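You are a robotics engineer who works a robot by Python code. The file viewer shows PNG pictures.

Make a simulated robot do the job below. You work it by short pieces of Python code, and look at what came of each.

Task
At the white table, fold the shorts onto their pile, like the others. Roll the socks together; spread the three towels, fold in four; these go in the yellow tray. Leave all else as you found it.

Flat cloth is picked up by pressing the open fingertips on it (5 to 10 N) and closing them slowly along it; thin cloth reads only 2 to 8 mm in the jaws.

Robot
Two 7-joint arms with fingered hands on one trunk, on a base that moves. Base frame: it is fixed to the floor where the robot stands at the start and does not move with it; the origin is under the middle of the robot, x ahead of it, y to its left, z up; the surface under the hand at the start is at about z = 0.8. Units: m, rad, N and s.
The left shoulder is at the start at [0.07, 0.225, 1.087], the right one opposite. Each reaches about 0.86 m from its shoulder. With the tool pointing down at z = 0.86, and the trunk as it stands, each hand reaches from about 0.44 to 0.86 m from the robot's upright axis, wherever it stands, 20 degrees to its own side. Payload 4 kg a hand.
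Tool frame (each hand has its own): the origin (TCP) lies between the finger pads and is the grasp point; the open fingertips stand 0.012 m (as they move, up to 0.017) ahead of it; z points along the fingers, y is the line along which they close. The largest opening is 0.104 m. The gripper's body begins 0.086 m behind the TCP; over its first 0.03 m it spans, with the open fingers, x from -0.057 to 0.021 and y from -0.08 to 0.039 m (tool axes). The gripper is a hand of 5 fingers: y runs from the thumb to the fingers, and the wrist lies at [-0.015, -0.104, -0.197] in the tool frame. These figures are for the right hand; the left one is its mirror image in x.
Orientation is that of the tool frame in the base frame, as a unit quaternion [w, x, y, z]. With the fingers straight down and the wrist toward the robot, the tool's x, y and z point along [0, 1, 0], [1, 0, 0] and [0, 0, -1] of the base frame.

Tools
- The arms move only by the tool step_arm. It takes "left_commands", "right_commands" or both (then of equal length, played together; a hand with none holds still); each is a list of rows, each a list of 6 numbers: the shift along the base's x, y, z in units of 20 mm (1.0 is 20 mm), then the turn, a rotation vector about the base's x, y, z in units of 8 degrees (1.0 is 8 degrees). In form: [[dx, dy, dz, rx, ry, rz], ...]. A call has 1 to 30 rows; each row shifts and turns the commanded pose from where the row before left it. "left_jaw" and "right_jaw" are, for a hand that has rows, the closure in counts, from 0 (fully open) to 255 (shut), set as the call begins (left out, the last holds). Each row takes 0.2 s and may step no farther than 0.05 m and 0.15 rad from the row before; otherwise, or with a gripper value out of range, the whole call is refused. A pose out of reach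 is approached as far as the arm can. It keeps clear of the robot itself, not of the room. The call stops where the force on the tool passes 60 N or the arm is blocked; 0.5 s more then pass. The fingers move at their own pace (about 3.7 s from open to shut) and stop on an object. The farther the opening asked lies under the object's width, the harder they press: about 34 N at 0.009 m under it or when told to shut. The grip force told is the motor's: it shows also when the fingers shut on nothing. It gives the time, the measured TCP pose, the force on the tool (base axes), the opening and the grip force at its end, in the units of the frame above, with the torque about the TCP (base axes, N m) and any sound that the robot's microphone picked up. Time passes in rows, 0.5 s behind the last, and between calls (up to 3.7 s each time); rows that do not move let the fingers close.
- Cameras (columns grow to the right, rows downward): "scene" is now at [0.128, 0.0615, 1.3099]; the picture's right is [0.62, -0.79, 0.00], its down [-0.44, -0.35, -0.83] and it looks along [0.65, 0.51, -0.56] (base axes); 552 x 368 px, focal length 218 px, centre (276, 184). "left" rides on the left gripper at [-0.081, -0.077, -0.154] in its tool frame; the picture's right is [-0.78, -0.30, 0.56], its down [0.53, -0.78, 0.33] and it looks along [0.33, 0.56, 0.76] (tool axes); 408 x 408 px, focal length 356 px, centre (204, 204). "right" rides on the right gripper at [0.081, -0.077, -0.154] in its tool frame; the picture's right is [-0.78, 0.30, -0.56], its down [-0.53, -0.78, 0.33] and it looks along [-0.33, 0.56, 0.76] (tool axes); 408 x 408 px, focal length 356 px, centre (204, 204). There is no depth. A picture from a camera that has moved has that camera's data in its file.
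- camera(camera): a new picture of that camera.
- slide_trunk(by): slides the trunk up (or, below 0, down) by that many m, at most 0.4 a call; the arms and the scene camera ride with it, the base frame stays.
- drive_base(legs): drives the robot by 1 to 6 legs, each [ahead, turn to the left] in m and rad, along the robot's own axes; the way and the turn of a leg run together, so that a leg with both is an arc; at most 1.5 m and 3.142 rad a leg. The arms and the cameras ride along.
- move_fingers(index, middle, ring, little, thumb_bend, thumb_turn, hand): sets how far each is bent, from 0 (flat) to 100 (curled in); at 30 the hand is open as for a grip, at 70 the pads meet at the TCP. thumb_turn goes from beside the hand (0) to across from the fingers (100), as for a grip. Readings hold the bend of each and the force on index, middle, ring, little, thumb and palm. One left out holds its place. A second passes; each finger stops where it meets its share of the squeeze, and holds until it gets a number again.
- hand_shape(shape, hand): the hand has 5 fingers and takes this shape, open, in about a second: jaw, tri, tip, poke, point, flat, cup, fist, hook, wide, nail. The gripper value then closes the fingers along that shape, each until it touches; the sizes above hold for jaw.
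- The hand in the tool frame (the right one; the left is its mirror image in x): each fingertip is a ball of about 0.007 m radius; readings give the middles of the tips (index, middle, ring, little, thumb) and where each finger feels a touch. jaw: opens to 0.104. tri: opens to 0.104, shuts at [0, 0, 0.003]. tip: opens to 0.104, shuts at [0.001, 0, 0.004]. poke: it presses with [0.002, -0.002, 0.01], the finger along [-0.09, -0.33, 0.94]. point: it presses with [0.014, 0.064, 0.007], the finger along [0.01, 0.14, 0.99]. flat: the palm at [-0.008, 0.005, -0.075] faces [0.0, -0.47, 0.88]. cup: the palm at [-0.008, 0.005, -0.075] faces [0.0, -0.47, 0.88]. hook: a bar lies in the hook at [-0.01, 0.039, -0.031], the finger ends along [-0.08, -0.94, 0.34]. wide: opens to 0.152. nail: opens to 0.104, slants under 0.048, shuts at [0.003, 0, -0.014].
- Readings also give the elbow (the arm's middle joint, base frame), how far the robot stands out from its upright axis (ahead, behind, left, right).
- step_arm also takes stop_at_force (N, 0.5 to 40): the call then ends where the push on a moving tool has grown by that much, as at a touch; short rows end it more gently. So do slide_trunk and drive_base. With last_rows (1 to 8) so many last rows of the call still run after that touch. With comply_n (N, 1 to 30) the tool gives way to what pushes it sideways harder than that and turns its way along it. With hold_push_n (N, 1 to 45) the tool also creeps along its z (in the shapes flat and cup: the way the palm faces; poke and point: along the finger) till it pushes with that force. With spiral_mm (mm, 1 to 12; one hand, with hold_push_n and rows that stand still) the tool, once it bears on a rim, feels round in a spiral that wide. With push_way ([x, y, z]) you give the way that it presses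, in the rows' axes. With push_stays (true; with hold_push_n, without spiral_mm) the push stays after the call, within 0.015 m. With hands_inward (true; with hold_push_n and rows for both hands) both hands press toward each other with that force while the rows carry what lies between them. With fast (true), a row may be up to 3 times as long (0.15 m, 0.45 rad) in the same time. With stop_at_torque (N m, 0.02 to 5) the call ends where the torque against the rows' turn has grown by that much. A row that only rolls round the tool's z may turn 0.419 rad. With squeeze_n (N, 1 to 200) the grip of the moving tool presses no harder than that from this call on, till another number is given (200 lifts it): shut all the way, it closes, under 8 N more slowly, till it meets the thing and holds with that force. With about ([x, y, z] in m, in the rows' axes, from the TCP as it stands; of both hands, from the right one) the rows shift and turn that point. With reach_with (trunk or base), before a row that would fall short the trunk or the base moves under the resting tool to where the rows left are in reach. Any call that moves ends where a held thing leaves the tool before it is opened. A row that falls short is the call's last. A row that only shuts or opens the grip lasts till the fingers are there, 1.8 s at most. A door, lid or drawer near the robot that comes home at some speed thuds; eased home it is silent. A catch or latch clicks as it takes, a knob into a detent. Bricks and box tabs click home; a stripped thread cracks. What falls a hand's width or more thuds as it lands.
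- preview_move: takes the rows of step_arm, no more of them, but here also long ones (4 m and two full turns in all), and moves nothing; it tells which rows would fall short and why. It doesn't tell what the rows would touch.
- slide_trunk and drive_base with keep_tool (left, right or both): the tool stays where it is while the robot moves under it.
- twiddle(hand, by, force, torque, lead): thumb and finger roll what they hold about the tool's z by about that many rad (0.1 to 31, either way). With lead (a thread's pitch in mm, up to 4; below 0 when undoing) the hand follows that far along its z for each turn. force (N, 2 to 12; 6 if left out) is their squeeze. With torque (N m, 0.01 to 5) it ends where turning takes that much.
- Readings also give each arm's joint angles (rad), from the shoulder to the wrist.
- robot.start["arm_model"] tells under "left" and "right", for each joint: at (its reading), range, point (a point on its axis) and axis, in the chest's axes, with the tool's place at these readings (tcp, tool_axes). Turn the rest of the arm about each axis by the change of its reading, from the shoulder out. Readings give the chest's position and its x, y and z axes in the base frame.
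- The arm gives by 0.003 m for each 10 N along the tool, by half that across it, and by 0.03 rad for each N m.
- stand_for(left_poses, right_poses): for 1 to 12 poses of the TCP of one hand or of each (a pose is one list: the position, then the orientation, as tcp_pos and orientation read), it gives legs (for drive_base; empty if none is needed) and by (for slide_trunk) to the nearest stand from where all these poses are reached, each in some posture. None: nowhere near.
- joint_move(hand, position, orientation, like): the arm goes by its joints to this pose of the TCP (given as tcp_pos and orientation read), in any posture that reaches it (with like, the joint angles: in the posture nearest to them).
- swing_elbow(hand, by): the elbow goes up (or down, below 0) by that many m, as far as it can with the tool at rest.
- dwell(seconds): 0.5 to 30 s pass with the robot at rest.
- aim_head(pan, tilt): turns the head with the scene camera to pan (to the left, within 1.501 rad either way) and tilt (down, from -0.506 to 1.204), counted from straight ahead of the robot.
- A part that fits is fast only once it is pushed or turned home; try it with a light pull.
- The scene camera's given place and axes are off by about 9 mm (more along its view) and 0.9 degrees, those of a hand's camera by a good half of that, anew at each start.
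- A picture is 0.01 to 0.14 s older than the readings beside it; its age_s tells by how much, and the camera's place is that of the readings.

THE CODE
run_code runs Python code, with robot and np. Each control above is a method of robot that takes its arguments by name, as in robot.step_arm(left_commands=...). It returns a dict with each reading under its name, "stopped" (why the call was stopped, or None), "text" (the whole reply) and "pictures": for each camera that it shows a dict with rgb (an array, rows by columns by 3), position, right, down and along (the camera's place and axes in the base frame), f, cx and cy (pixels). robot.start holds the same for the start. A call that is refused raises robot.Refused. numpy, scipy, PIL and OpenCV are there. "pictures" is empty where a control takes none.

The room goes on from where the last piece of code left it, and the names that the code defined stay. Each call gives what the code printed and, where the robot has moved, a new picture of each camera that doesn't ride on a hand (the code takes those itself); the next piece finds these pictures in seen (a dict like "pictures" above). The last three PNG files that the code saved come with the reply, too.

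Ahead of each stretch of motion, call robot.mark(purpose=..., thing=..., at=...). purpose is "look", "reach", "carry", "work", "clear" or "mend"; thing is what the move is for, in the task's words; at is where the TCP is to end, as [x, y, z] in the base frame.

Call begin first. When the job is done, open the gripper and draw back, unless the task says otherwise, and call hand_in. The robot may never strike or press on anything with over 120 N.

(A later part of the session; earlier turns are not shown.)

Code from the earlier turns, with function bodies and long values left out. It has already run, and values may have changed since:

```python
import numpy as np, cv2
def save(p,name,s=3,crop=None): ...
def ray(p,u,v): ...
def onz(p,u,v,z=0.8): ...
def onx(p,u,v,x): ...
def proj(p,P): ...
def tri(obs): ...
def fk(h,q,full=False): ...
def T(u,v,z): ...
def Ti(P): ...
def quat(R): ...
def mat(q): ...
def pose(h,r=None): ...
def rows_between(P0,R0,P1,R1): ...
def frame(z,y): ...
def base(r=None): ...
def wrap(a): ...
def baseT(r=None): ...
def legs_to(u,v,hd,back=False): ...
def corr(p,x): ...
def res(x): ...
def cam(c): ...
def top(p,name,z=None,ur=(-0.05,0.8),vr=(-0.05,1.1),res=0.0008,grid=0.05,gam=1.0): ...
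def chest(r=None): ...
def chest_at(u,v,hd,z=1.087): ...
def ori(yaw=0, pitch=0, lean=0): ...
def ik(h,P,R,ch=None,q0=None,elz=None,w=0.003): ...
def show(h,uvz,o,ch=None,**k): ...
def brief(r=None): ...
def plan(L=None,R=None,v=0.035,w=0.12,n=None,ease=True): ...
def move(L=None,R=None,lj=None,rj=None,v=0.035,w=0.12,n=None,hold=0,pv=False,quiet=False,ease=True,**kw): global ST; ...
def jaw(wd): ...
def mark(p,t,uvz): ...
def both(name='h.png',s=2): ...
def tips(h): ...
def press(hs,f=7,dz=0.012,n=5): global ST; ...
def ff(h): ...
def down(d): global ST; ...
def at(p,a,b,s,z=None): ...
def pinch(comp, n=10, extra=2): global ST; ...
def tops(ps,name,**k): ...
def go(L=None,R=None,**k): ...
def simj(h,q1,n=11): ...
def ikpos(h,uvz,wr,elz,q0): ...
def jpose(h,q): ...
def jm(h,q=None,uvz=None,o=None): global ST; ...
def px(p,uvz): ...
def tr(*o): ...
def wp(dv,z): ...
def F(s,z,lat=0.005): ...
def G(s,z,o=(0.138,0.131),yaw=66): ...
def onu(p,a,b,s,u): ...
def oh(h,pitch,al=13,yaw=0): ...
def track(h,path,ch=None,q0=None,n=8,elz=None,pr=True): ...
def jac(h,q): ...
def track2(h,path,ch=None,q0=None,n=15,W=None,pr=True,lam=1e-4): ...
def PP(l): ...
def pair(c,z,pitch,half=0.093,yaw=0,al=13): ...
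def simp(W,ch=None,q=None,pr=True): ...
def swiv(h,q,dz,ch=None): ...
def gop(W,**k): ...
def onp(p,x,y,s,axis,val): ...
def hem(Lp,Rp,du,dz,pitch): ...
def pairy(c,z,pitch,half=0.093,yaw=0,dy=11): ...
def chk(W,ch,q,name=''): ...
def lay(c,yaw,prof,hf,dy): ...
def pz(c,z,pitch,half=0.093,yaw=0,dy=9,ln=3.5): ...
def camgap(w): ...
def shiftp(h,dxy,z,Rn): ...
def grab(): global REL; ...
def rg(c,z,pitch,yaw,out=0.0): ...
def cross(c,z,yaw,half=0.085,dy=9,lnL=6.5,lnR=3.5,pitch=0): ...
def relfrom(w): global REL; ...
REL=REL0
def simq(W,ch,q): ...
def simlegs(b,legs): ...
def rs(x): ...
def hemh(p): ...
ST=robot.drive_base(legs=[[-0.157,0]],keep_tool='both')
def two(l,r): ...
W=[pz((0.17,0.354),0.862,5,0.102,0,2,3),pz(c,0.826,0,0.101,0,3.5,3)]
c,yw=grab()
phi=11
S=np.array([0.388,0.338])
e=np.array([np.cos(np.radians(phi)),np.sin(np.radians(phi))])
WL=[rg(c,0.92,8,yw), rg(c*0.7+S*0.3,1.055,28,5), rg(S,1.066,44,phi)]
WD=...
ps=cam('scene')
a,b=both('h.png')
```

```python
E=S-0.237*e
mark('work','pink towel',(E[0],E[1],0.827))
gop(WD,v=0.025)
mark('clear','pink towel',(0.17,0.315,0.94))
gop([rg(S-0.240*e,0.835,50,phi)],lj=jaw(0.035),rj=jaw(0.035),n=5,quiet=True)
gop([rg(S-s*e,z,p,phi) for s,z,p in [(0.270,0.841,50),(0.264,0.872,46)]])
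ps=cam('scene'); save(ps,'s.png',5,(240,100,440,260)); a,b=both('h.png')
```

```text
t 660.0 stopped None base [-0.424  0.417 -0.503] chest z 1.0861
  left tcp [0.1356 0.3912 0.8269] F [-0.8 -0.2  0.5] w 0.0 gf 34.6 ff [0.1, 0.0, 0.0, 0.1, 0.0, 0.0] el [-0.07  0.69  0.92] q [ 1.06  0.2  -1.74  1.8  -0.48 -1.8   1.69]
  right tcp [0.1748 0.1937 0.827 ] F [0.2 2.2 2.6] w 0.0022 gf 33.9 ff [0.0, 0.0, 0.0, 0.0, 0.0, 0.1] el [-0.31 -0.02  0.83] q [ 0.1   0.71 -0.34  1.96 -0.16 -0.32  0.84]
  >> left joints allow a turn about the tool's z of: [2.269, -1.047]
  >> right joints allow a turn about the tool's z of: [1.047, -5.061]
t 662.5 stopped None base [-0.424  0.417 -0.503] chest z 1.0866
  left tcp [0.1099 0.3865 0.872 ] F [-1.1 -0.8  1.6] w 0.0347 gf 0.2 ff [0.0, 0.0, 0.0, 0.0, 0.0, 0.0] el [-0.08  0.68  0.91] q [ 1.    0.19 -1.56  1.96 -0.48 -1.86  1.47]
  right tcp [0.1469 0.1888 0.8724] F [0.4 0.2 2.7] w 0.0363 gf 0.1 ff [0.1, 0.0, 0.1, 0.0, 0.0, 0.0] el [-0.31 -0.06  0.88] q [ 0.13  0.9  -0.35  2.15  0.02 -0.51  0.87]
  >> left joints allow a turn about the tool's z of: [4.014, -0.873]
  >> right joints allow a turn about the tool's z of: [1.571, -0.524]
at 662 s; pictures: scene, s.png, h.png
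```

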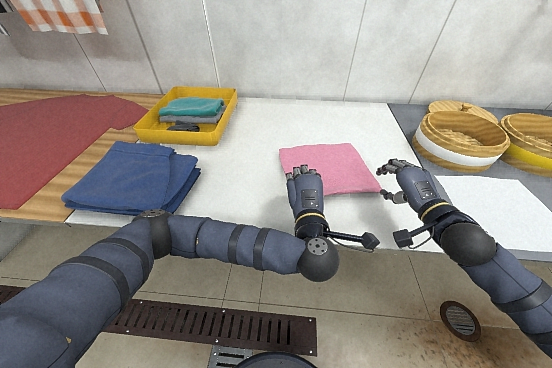

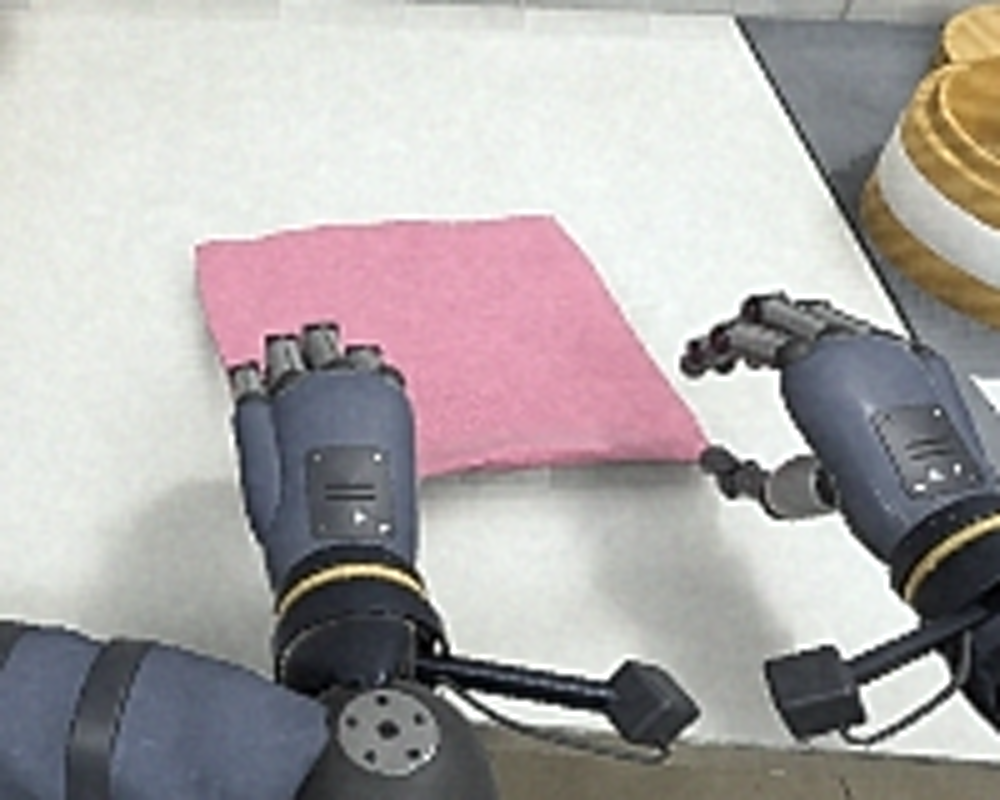

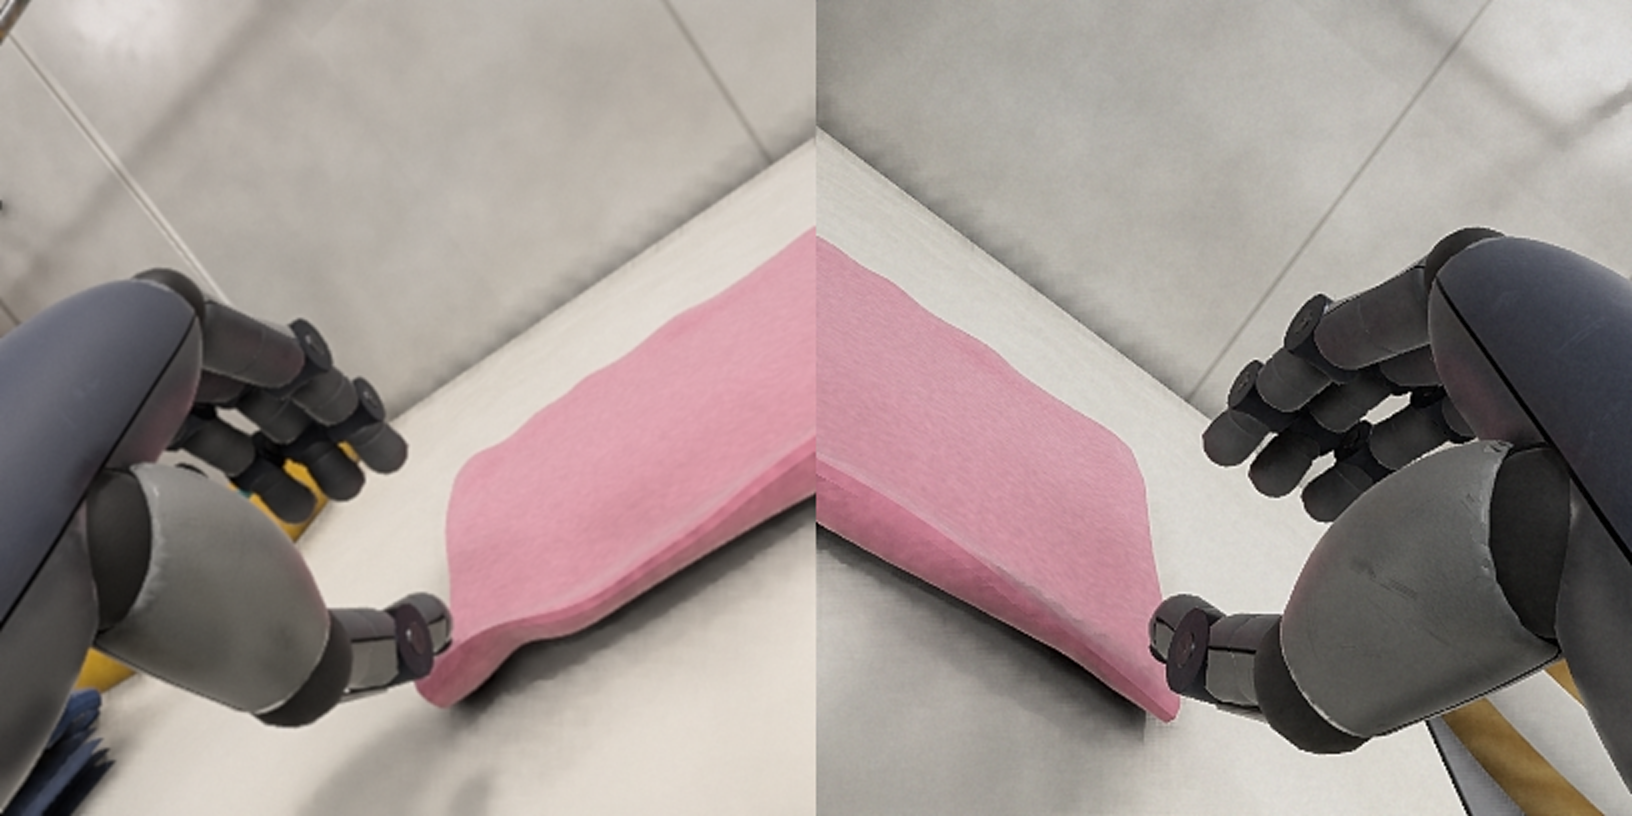

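```python
gop([pairy((0.17,0.315),0.945,12,0.11,4,9)])
ps=cam('scene'); save(ps,'s.png',2); a,b=both('h.png')
tops([ps,a,b],'t.png',z=0.812,ur=(0.05,0.5),vr=(0.1,0.55),res=0.0008)
```

```text
t 664.3 stopped None base [-0.424  0.417 -0.503] chest z 1.087
  left tcp [0.1627 0.4243 0.9452] F [-0.8 -1.2  0.9] w 0.0347 gf 0.1 ff [0.0, 0.0, 0.1, 0.0, 0.1, 0.0] el [-0.05  0.72  0.98] q [ 1.2   0.28 -1.04  1.84  0.46 -1.73  1.02]
  right tcp [0.1785 0.206  0.9445] F [ 0.5 -1.7 -0.4] w 0.0363 gf 0.1 ff [0.1, 0.1, 0.1, 0.0, 0.0, 0.1] el [-0.15 -0.04  0.97] q [ 0.99  0.8  -0.7   1.95  0.79 -1.4   0.57]
  >> left joints allow a turn about the tool's z of: [3.665, -2.094]
  >> right joints allow a turn about the tool's z of: [2.443, -3.316]
at 664 s; pictures: scene, s.png, h.png, t.png
```

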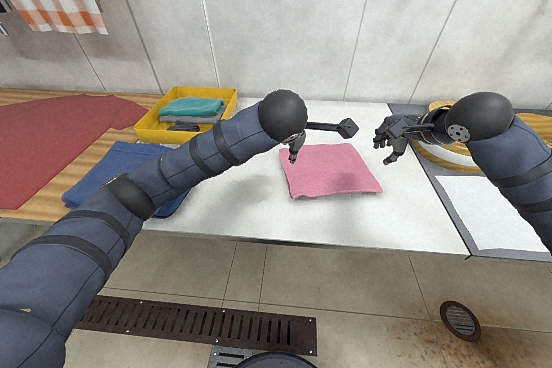

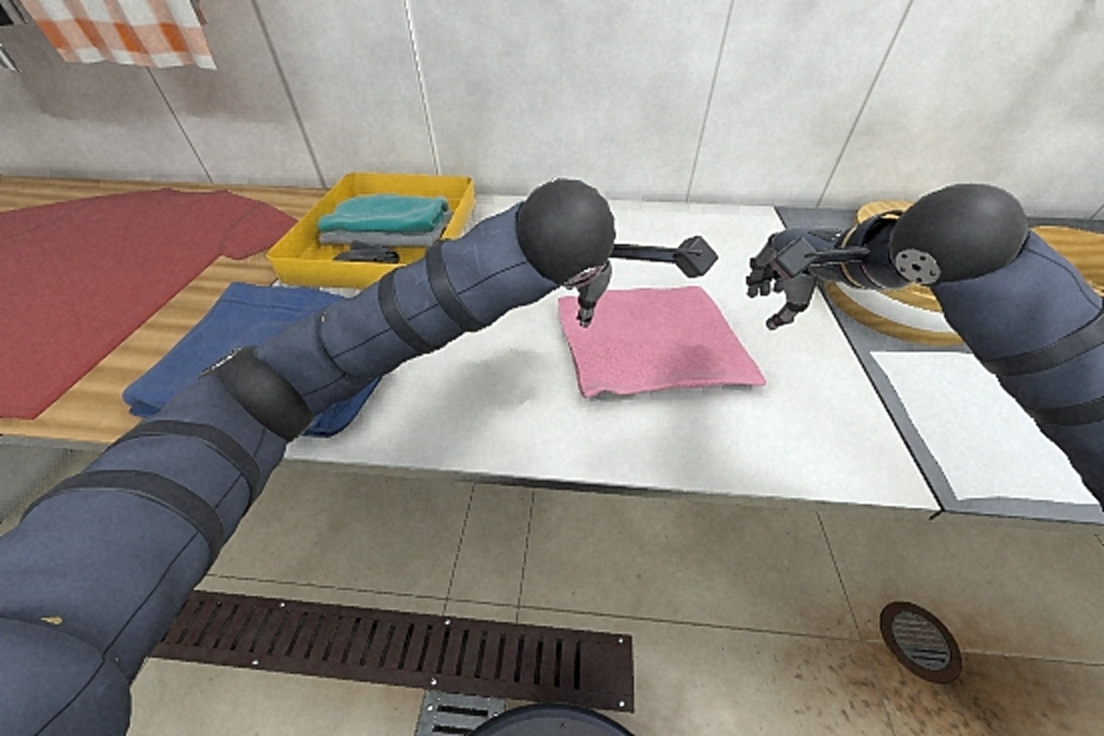

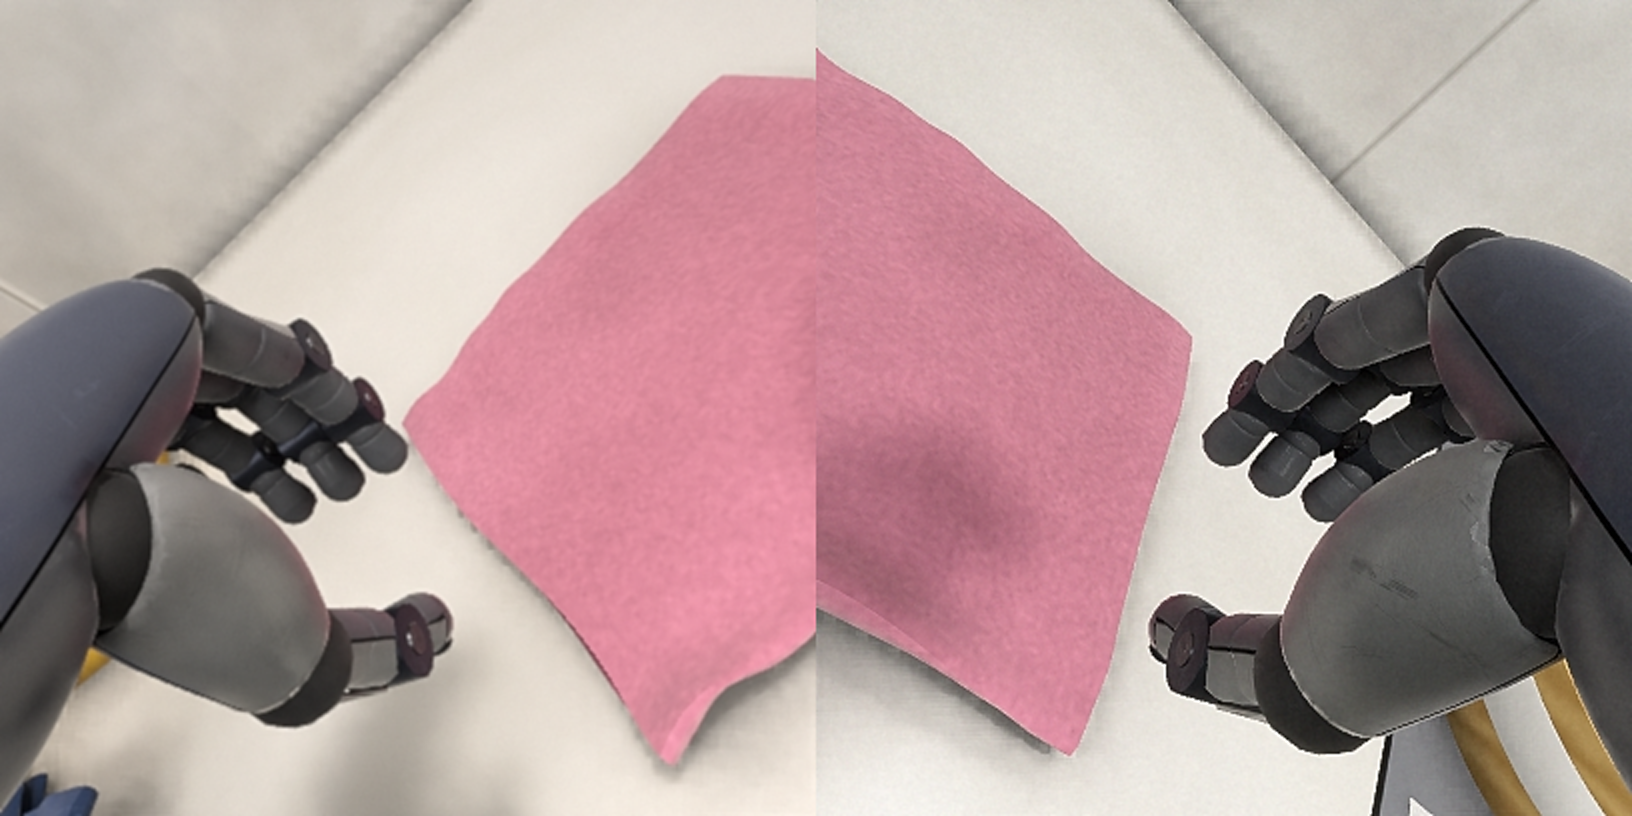

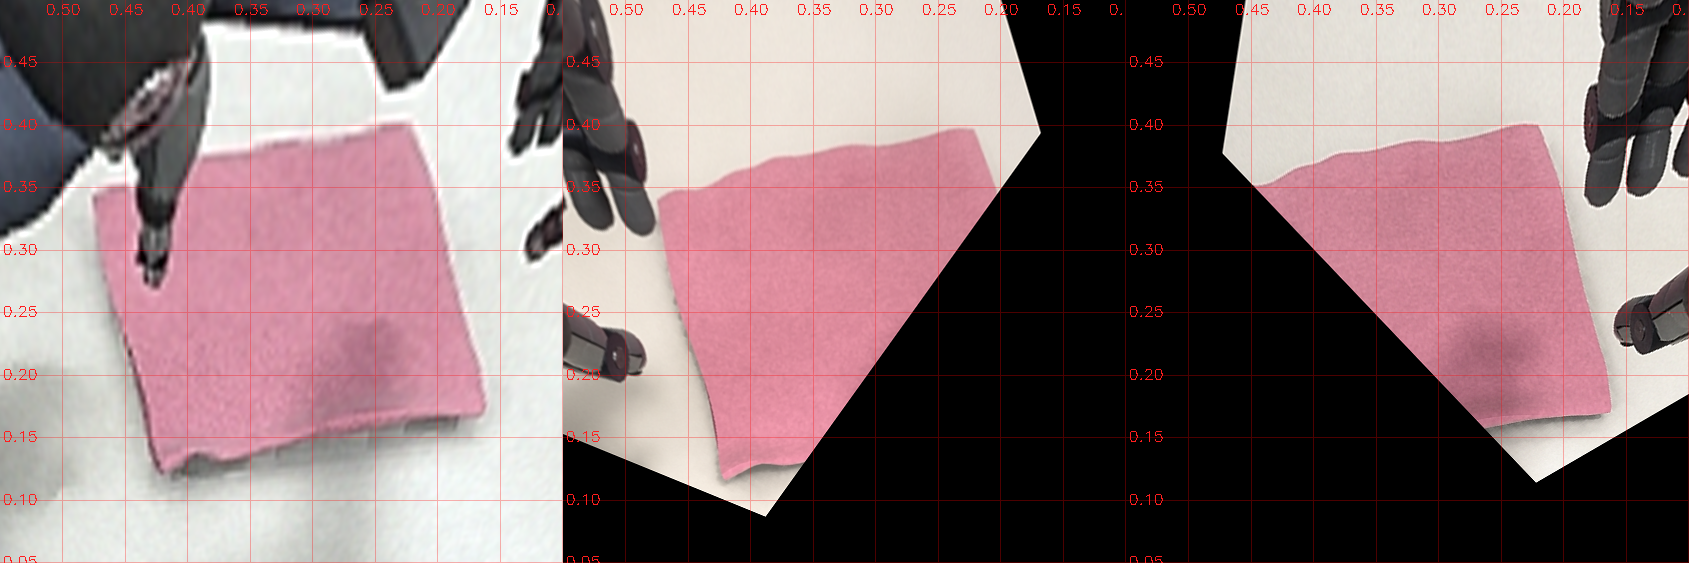

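```python
cc=np.array([0.258,0.3185]); yc=-75.8
kw=dict(half=0.0815,lnR=5.5,lnL=7)
q0={h:np.array(ST[h+'_joint angles']) for h in ('left','right')}
W=[cross((0.25,0.315),0.895,-58,half=0.096,lnR=4.5),cross(cc,0.838,yc,**kw),cross(cc,0.811,yc,**kw)]
REL0=REL; relfrom(W[-1])
chk(W+[rg(cc,0.90,4,yc+3),rg((0.29,0.34),0.99,16,-55),rg((0.355,0.385),1.06,32,-36)],chest_at(-0.198,0.735,-35,1.086),q0); REL=REL0
mark('reach','pink towel',(cc[0],cc[1],0.83))
lg=legs_to(-0.198,0.735,-35); print(lg)
ST=robot.drive_base(legs=lg); brief()
ps=cam('scene'); save(ps,'s.png',2); a,b=both('h.png')
tops([ps,a,b],'t.png',z=0.812,ur=(0.05,0.5),vr=(0.1,0.55),res=0.0008)
```

```text
-- 
left [0.33 0.37 0.9 ] q [ 1.19  0.27 -0.93  1.35  0.96 -1.32  0.33] err 0.000 el [0.28 0.76 0.98] wr [0.32 0.48 1.09] minel 0.97
left [0.34 0.34 0.84] q [ 1.18  0.16 -0.93  1.03  1.16 -1.2  -0.19] err 0.000 el [0.26 0.73 0.97] wr [0.37 0.45 1.03] minel 0.97
left [0.34 0.34 0.81] q [ 1.14  0.15 -0.94  1.    1.15 -1.15 -0.21] err 0.000 el [0.26 0.73 0.96] wr [0.37 0.45 1.  ] minel 0.96
left [0.34 0.34 0.9 ] q [ 1.22  0.21 -0.89  1.18  1.14 -1.23 -0.05] err 0.000 el [0.27 0.75 0.98] wr [0.36 0.46 1.09] minel 0.96
left [0.36 0.39 0.99] q [ 1.21  0.4  -0.83  1.59  0.89 -1.26  0.41] err 0.000 el [0.3  0.8  0.99] wr [0.32 0.54 1.15] minel 0.96
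left [0.4  0.45 1.06] q [ 1.18  0.55 -0.76  1.86  0.53 -1.32  0.72] err 0.000 el [0.3  0.85 0.99] wr [0.29 0.6  1.17] minel 0.96
right [0.17 0.26 0.9 ] q [ 0.97  0.61 -0.78  1.94  0.61 -1.77  1.08] err 0.000 el [-0.18  0.23  0.94] wr [0.08 0.32 1.09] minel 0.94
right [0.18 0.3  0.84] q [ 0.89  0.47 -0.89  1.91  0.36 -1.91  1.42] err 0.000 el [-0.15  0.26  0.91] wr [0.11 0.38 1.03] minel 0.91
right [0.18 0.3  0.81] q [ 0.84  0.48 -0.92  1.9   0.32 -1.85  1.44] err 0.000 el [-0.16  0.26  0.9 ] wr [0.11 0.38 1.01] minel 0.90
right [0.18 0.29 0.9 ] q [ 1.    0.47 -0.87  1.96  0.4  -1.99  1.35] err 0.000 el [-0.13  0.25  0.93] wr [0.1  0.39 1.09] minel 0.90
right [0.22 0.29 0.99] q [ 1.17  0.47 -0.87  1.95  0.44 -1.81  1.08] err 0.000 el [-0.12  0.24  0.98] wr [0.1  0.39 1.15] minel 0.90
right [0.31 0.32 1.06] q [ 1.27  0.41 -0.91  1.82  0.4  -1.42  0.85] err 0.000 el [-0.09  0.24  1.01] wr [0.13 0.39 1.17] minel 0.90
[[0, 0.9604225595777338], [0.39019806548859276, 0], [0, -1.5625134488212642]]
t 673.5 stopped None base [ -0.206   0.728 -34.594] chest z 1.0884
  left tcp [0.2824 0.4037 0.9465] F [-1.7 -0.3 -0.4] w 0.0347 gf 0.0 ff [0.0, 0.1, 0.0, 0.1, 0.1, 0.1] el [0.27 0.76 0.98] q [ 1.2   0.28 -1.04  1.82  0.46 -1.7   1.01]
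  right tcp [0.172  0.2141 0.9461] F [-1.  -0.5  1.9] w 0.0363 gf 0.1 ff [0.0, 0.0, 0.0, 0.0, 0.0, 0.0] el [-0.23  0.2   0.96] q [ 0.99  0.79 -0.7   1.92  0.79 -1.39  0.56]
at 673 s; pictures: scene, s.png, h.png, t.png
```

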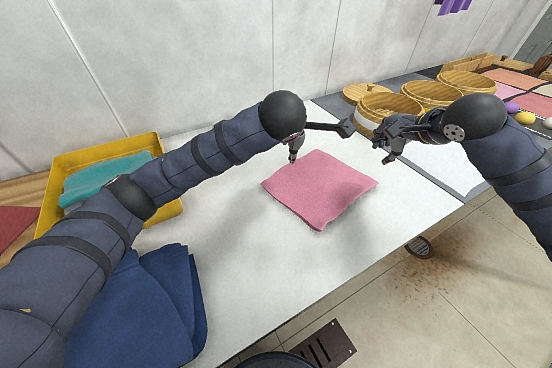

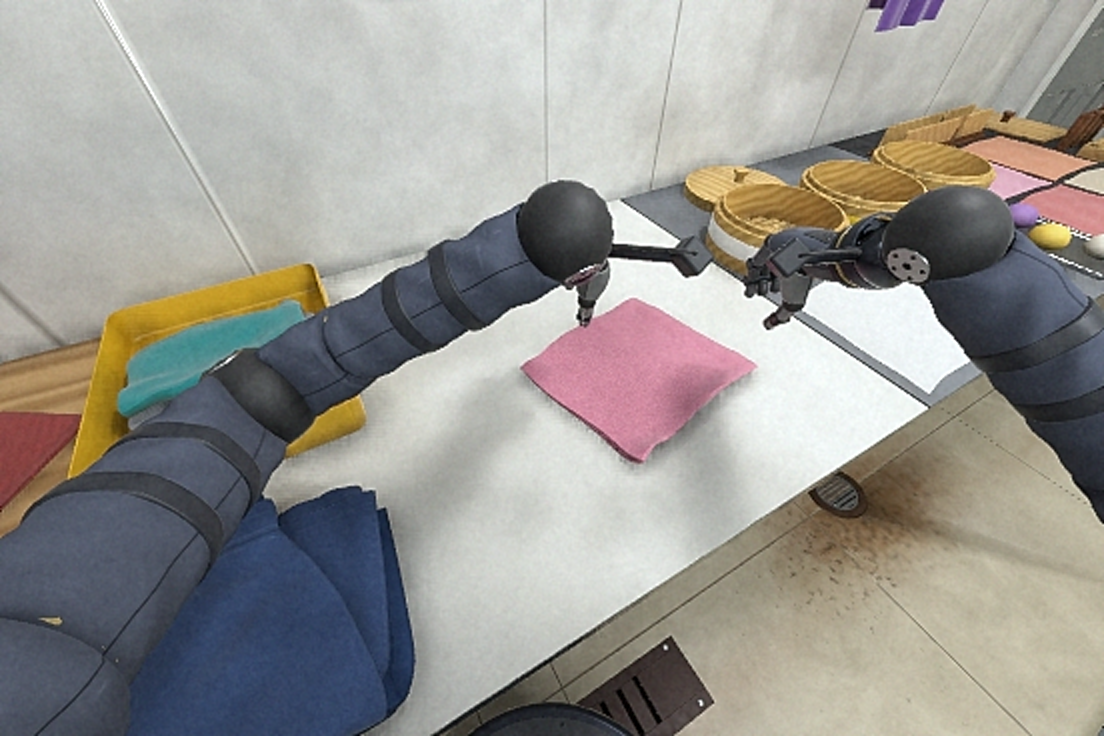

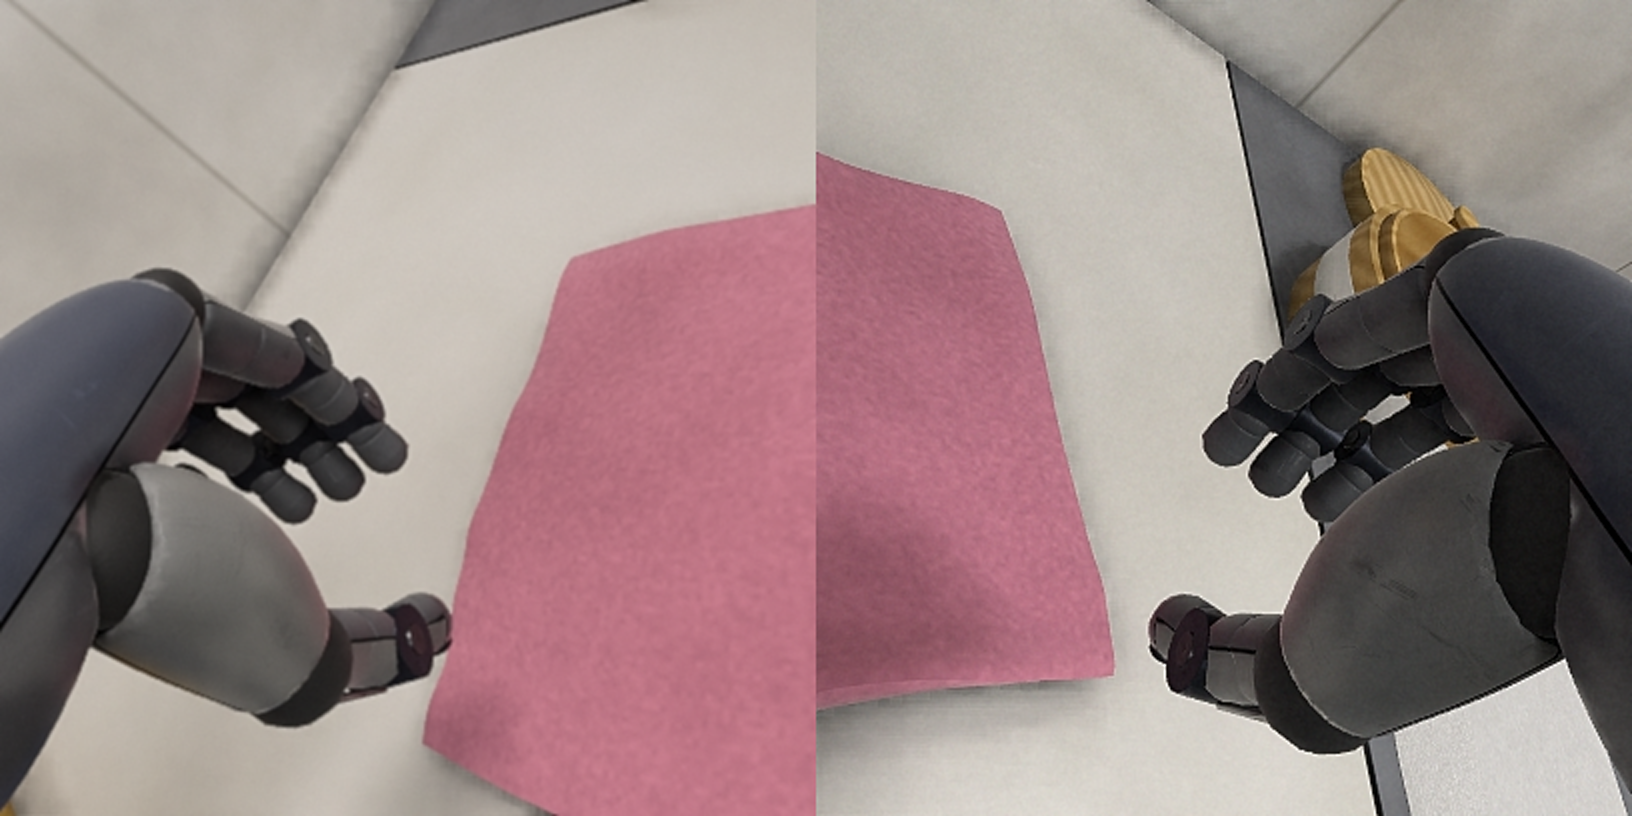

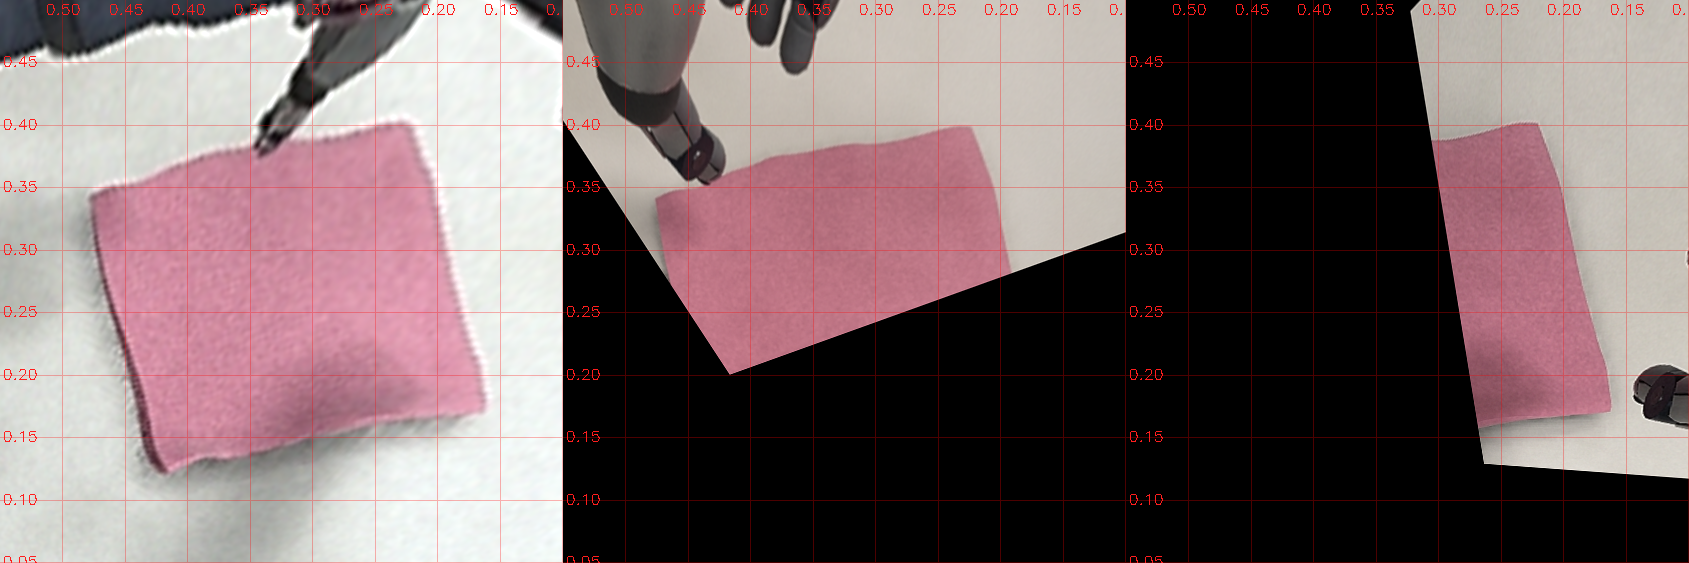

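```python
cc=np.array([0.2595,0.319]); yc=-76
W=[cross((0.25,0.315),0.895,-58,half=0.096,lnR=4.5),cross(cc,0.838,yc,**kw)]
print([camgap(w) for w in W])
mark('reach','pink towel',(cc[0],cc[1],0.812))
gop(W,lj=jaw(0.042),rj=jaw(0.042),quiet=True)
a,b=both('h0.png')
tops([a,b],'t.png',z=0.814,ur=(0.05,0.5),vr=(0.1,0.55),res=0.0006)
gop([cross(cc,0.8118,yc,**kw)],v=0.012)
a,b=both('h.png'); print(tips('left')); print(tips('right'))
```

```text
[np.float64(0.08603411273387954), np.float64(0.061191738512757124)]
t 677.0 stopped None base [ -0.206   0.728 -34.594] chest z 1.0885
  left tcp [0.3386 0.3391 0.8179] F [-0.7  0.3 10.1] w 0.0412 gf 0.0 ff [0.0, 0.0, 0.0, 0.1, 0.0, 0.1] el [0.25 0.73 0.96] q [ 1.15  0.13 -0.91  0.95  1.16 -1.17 -0.27]
  right tcp [0.1805 0.2991 0.8172] F [-1.5  0.3 12. ] w 0.0422 gf 0.0 ff [0.0, 0.0, 0.0, 0.1, 0.0, 0.1] el [-0.16  0.26  0.9 ] q [ 0.86  0.46 -0.92  1.87  0.32 -1.85  1.44]
  >> left joints allow a turn about the tool's z of: [0.524, -1.92]
  >> right joints allow a turn about the tool's z of: [1.396, -4.363]
[[0.33454808 0.31016784 0.81432087]
 [0.35170664 0.31250031 0.8132058 ]
 [0.36794049 0.31315587 0.81494431]
 [0.38454082 0.31174964 0.82401799]
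 [0.33515817 0.36832152 0.81504714]]
[[0.19743407 0.27569251 0.81459302]
 [0.18144556 0.27008783 0.81382818]
 [0.16742376 0.26174506 0.81476481]
 [0.15198362 0.25362497 0.82502231]
 [0.16973946 0.32618238 0.81436527]]
at 677 s; pictures: scene, h0.png, t.png, h.png
```

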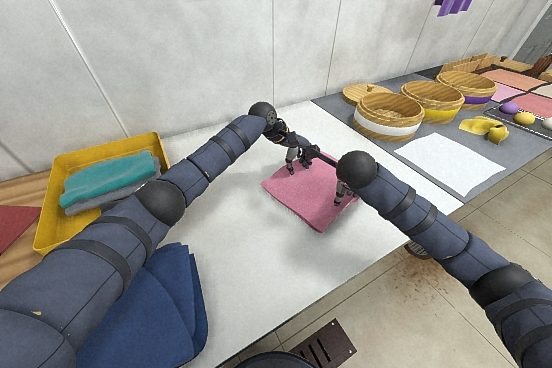

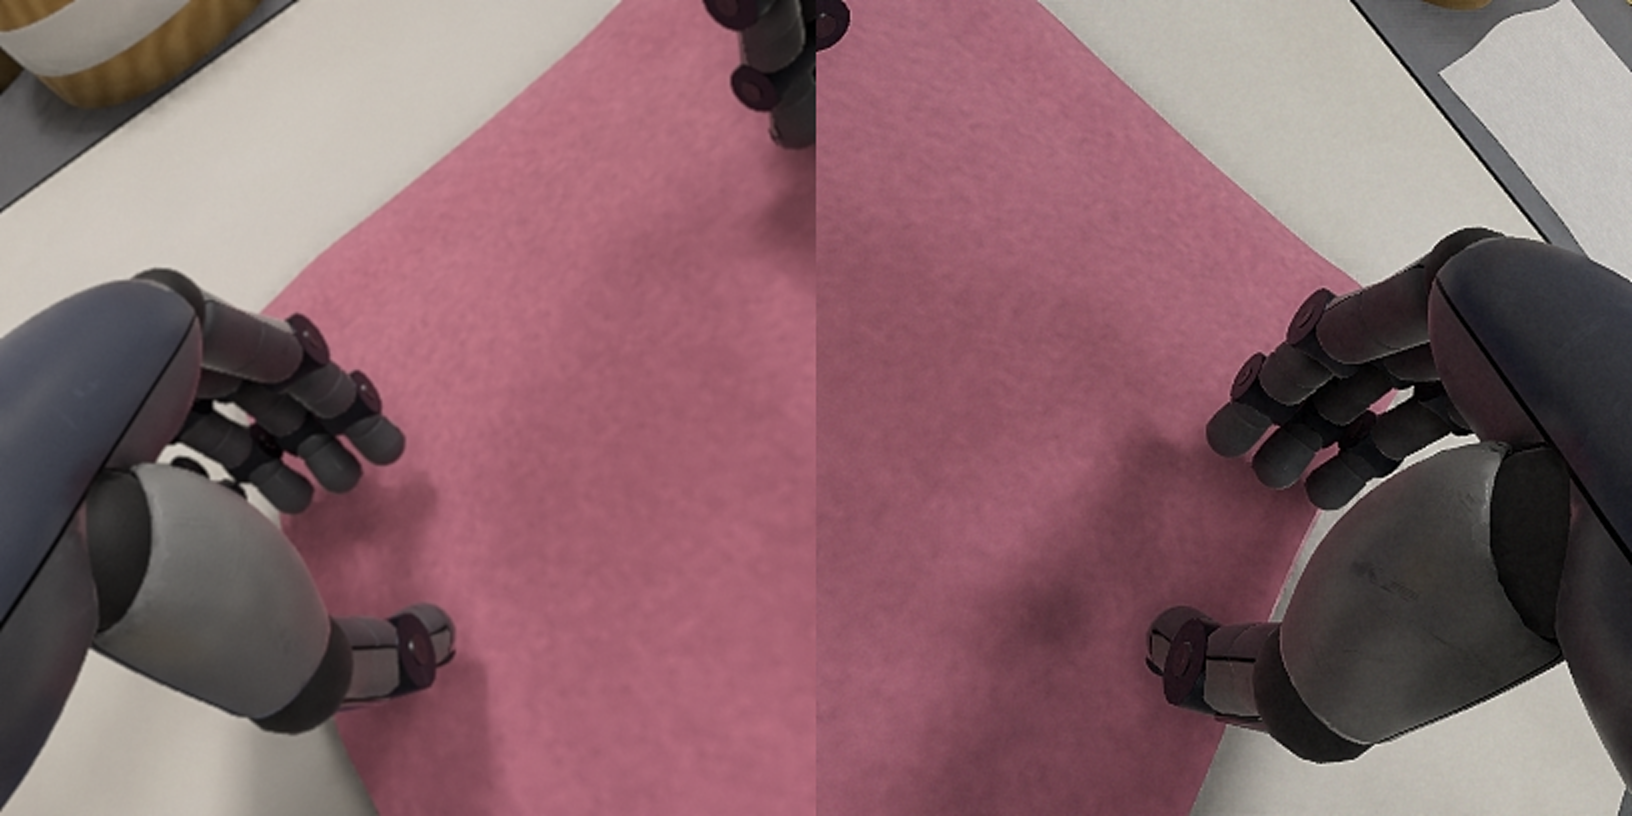

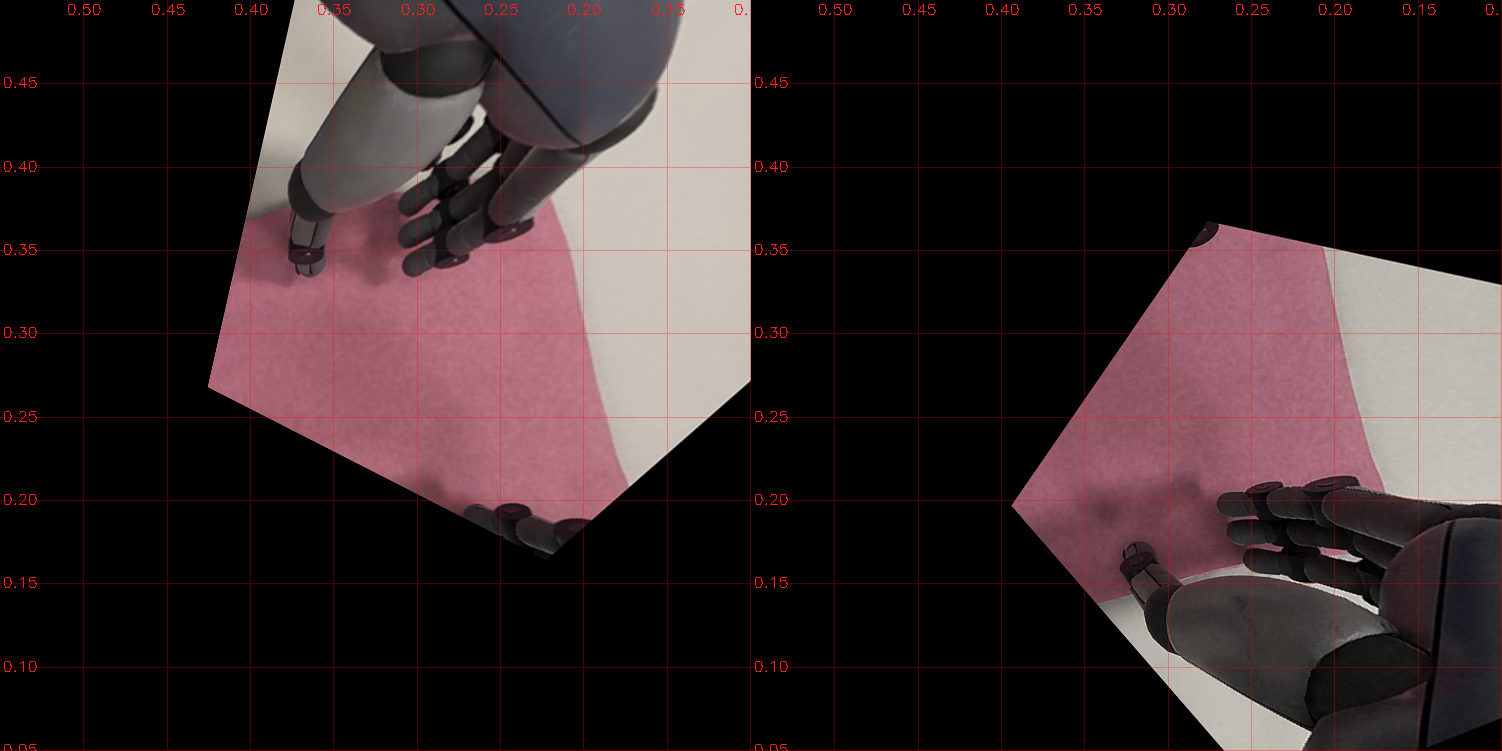

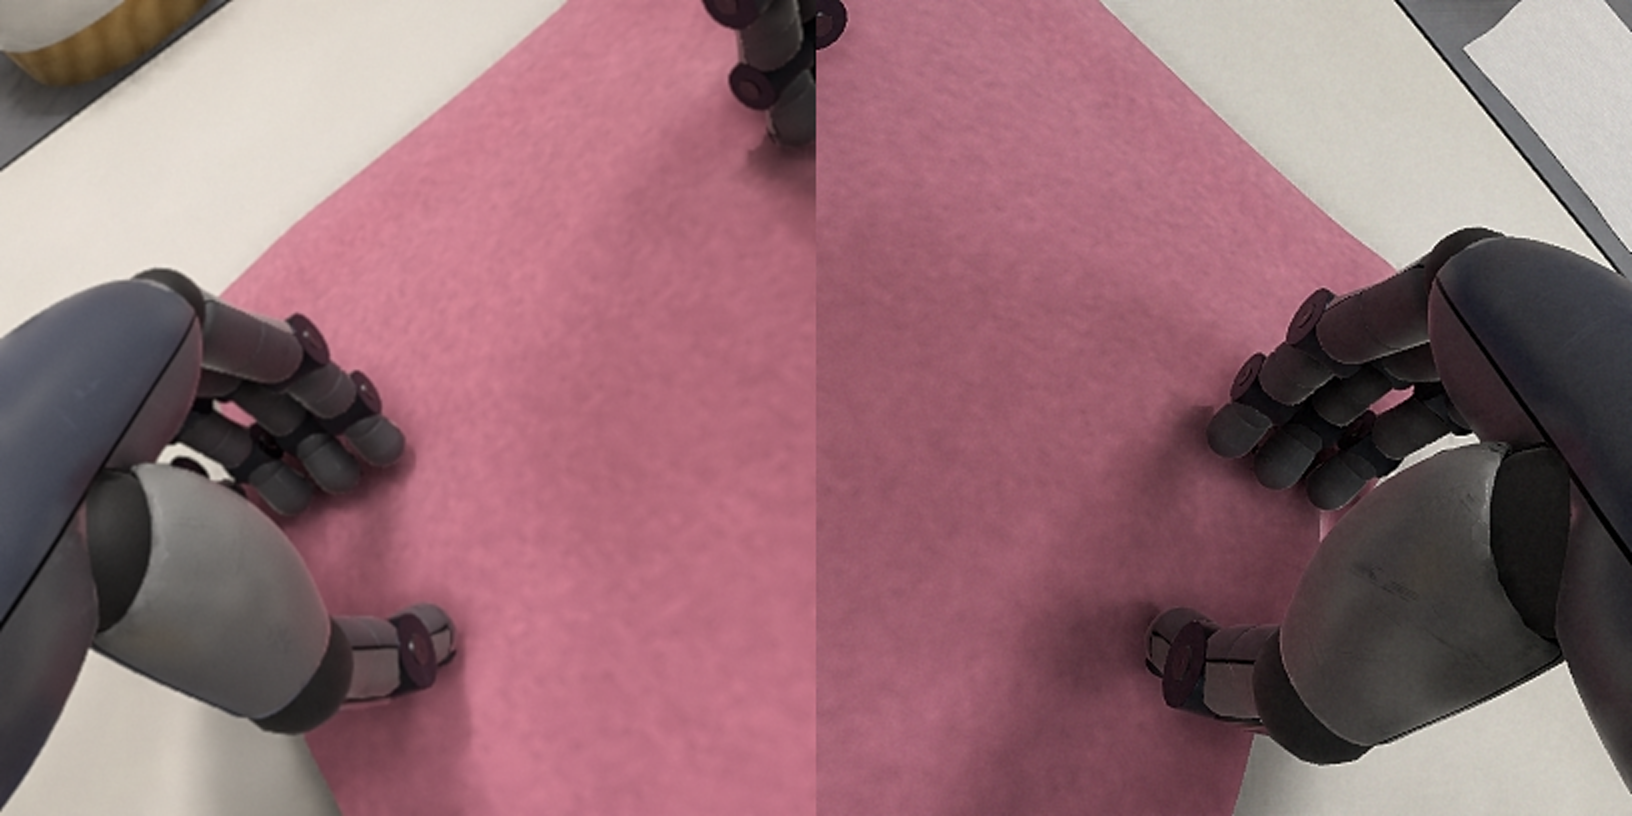

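```python
pinch({'left':0,'right':0},n=8,extra=1)
c,yw=grab()
W1=[rg(c,0.90,4,yw+3)]
W2=[rg((0.29,0.34),0.99,16,-55),rg((0.355,0.385),1.06,32,-36)]
simp(W1+W2)
mark('work','pink towel',(0.355,0.385,1.06))
gop(W1,v=0.025)
a,b=both('h.png'); ps=cam('scene'); save(ps,'s.png',4,(200,80,420,260))
```

```text
t 681.1 stopped None base [ -0.206   0.728 -34.594] chest z 1.0882
  left tcp [0.3368 0.339  0.8183] F [-4.   0.9  9.5] w 0.0 gf 34.1 ff [0.1, 0.0, 0.0, 0.0, 0.0, 0.1] el [0.25 0.73 0.96] q [ 1.15  0.13 -0.91  0.95  1.16 -1.17 -0.27]
  right tcp [0.1805 0.2996 0.8179] F [ 1.9 -0.3 11.6] w 0.0 gf 34.5 ff [0.1, 0.0, 0.0, 0.0, 0.0, 0.0] el [-0.16  0.26  0.9 ] q [ 0.86  0.46 -0.92  1.87  0.32 -1.86  1.44]
  >> left joints allow a turn about the tool's z of: [0.524, -1.92]
  >> right joints allow a turn about the tool's z of: [1.396, -4.363]
centre [0.259 0.319 0.818] yaw -75.8 span 0.161
left [0.34 0.34 0.9 ] q [ 1.21  0.2  -0.87  1.13  1.15 -1.24 -0.11] err 0.000 el [0.26 0.74 0.99] wr [0.36 0.46 1.09] minel 0.97
left [0.36 0.39 0.99] q [ 1.2   0.38 -0.81  1.55  0.9  -1.25  0.35] err 0.000 el [0.28 0.8  0.99] wr [0.32 0.54 1.15] minel 0.97
left [0.4  0.45 1.06] q [ 1.16  0.54 -0.74  1.83  0.54 -1.29  0.67] err 0.000 el [0.29 0.85 0.99] wr [0.29 0.6  1.17] minel 0.97
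right [0.18 0.3  0.9 ] q [ 1.    0.45 -0.88  1.93  0.38 -1.98  1.36] err 0.000 el [-0.14  0.25  0.94] wr [0.1  0.39 1.09] minel 0.90
right [0.22 0.29 0.99] q [ 1.17  0.46 -0.88  1.92  0.42 -1.8   1.09] err 0.000 el [-0.12  0.24  0.98] wr [0.1  0.39 1.15] minel 0.90
right [0.31 0.32 1.06] q [ 1.27  0.39 -0.92  1.79  0.39 -1.4   0.87] err 0.000 el [-0.09  0.25  1.01] wr [0.13 0.39 1.17] minel 0.90
t 682.6 stopped None base [ -0.206   0.728 -34.594] chest z 1.0881
  left tcp [0.3367 0.3429 0.8938] F [-4.3 -1.  -0.5] w 0.0 gf 34.6 ff [0.0, 0.1, 0.1, 0.0, 0.0, 0.0] el [0.26 0.74 0.98] q [ 1.22  0.21 -0.89  1.13  1.16 -1.23 -0.1 ]
  right tcp [0.1811 0.2953 0.8948] F [0.1 2.  1. ] w 0.0 gf 34.3 ff [0.0, 0.1, 0.0, 0.1, 0.0, 0.0] el [-0.13  0.25  0.93] q [ 0.99  0.44 -0.87  1.94  0.36 -1.98  1.35]
  >> left joints allow a turn about the tool's z of: [0.698, -1.92]
  >> right joints allow a turn about the tool's z of: [1.396, -4.363]
at 683 s; pictures: scene, h.png, s.png
```

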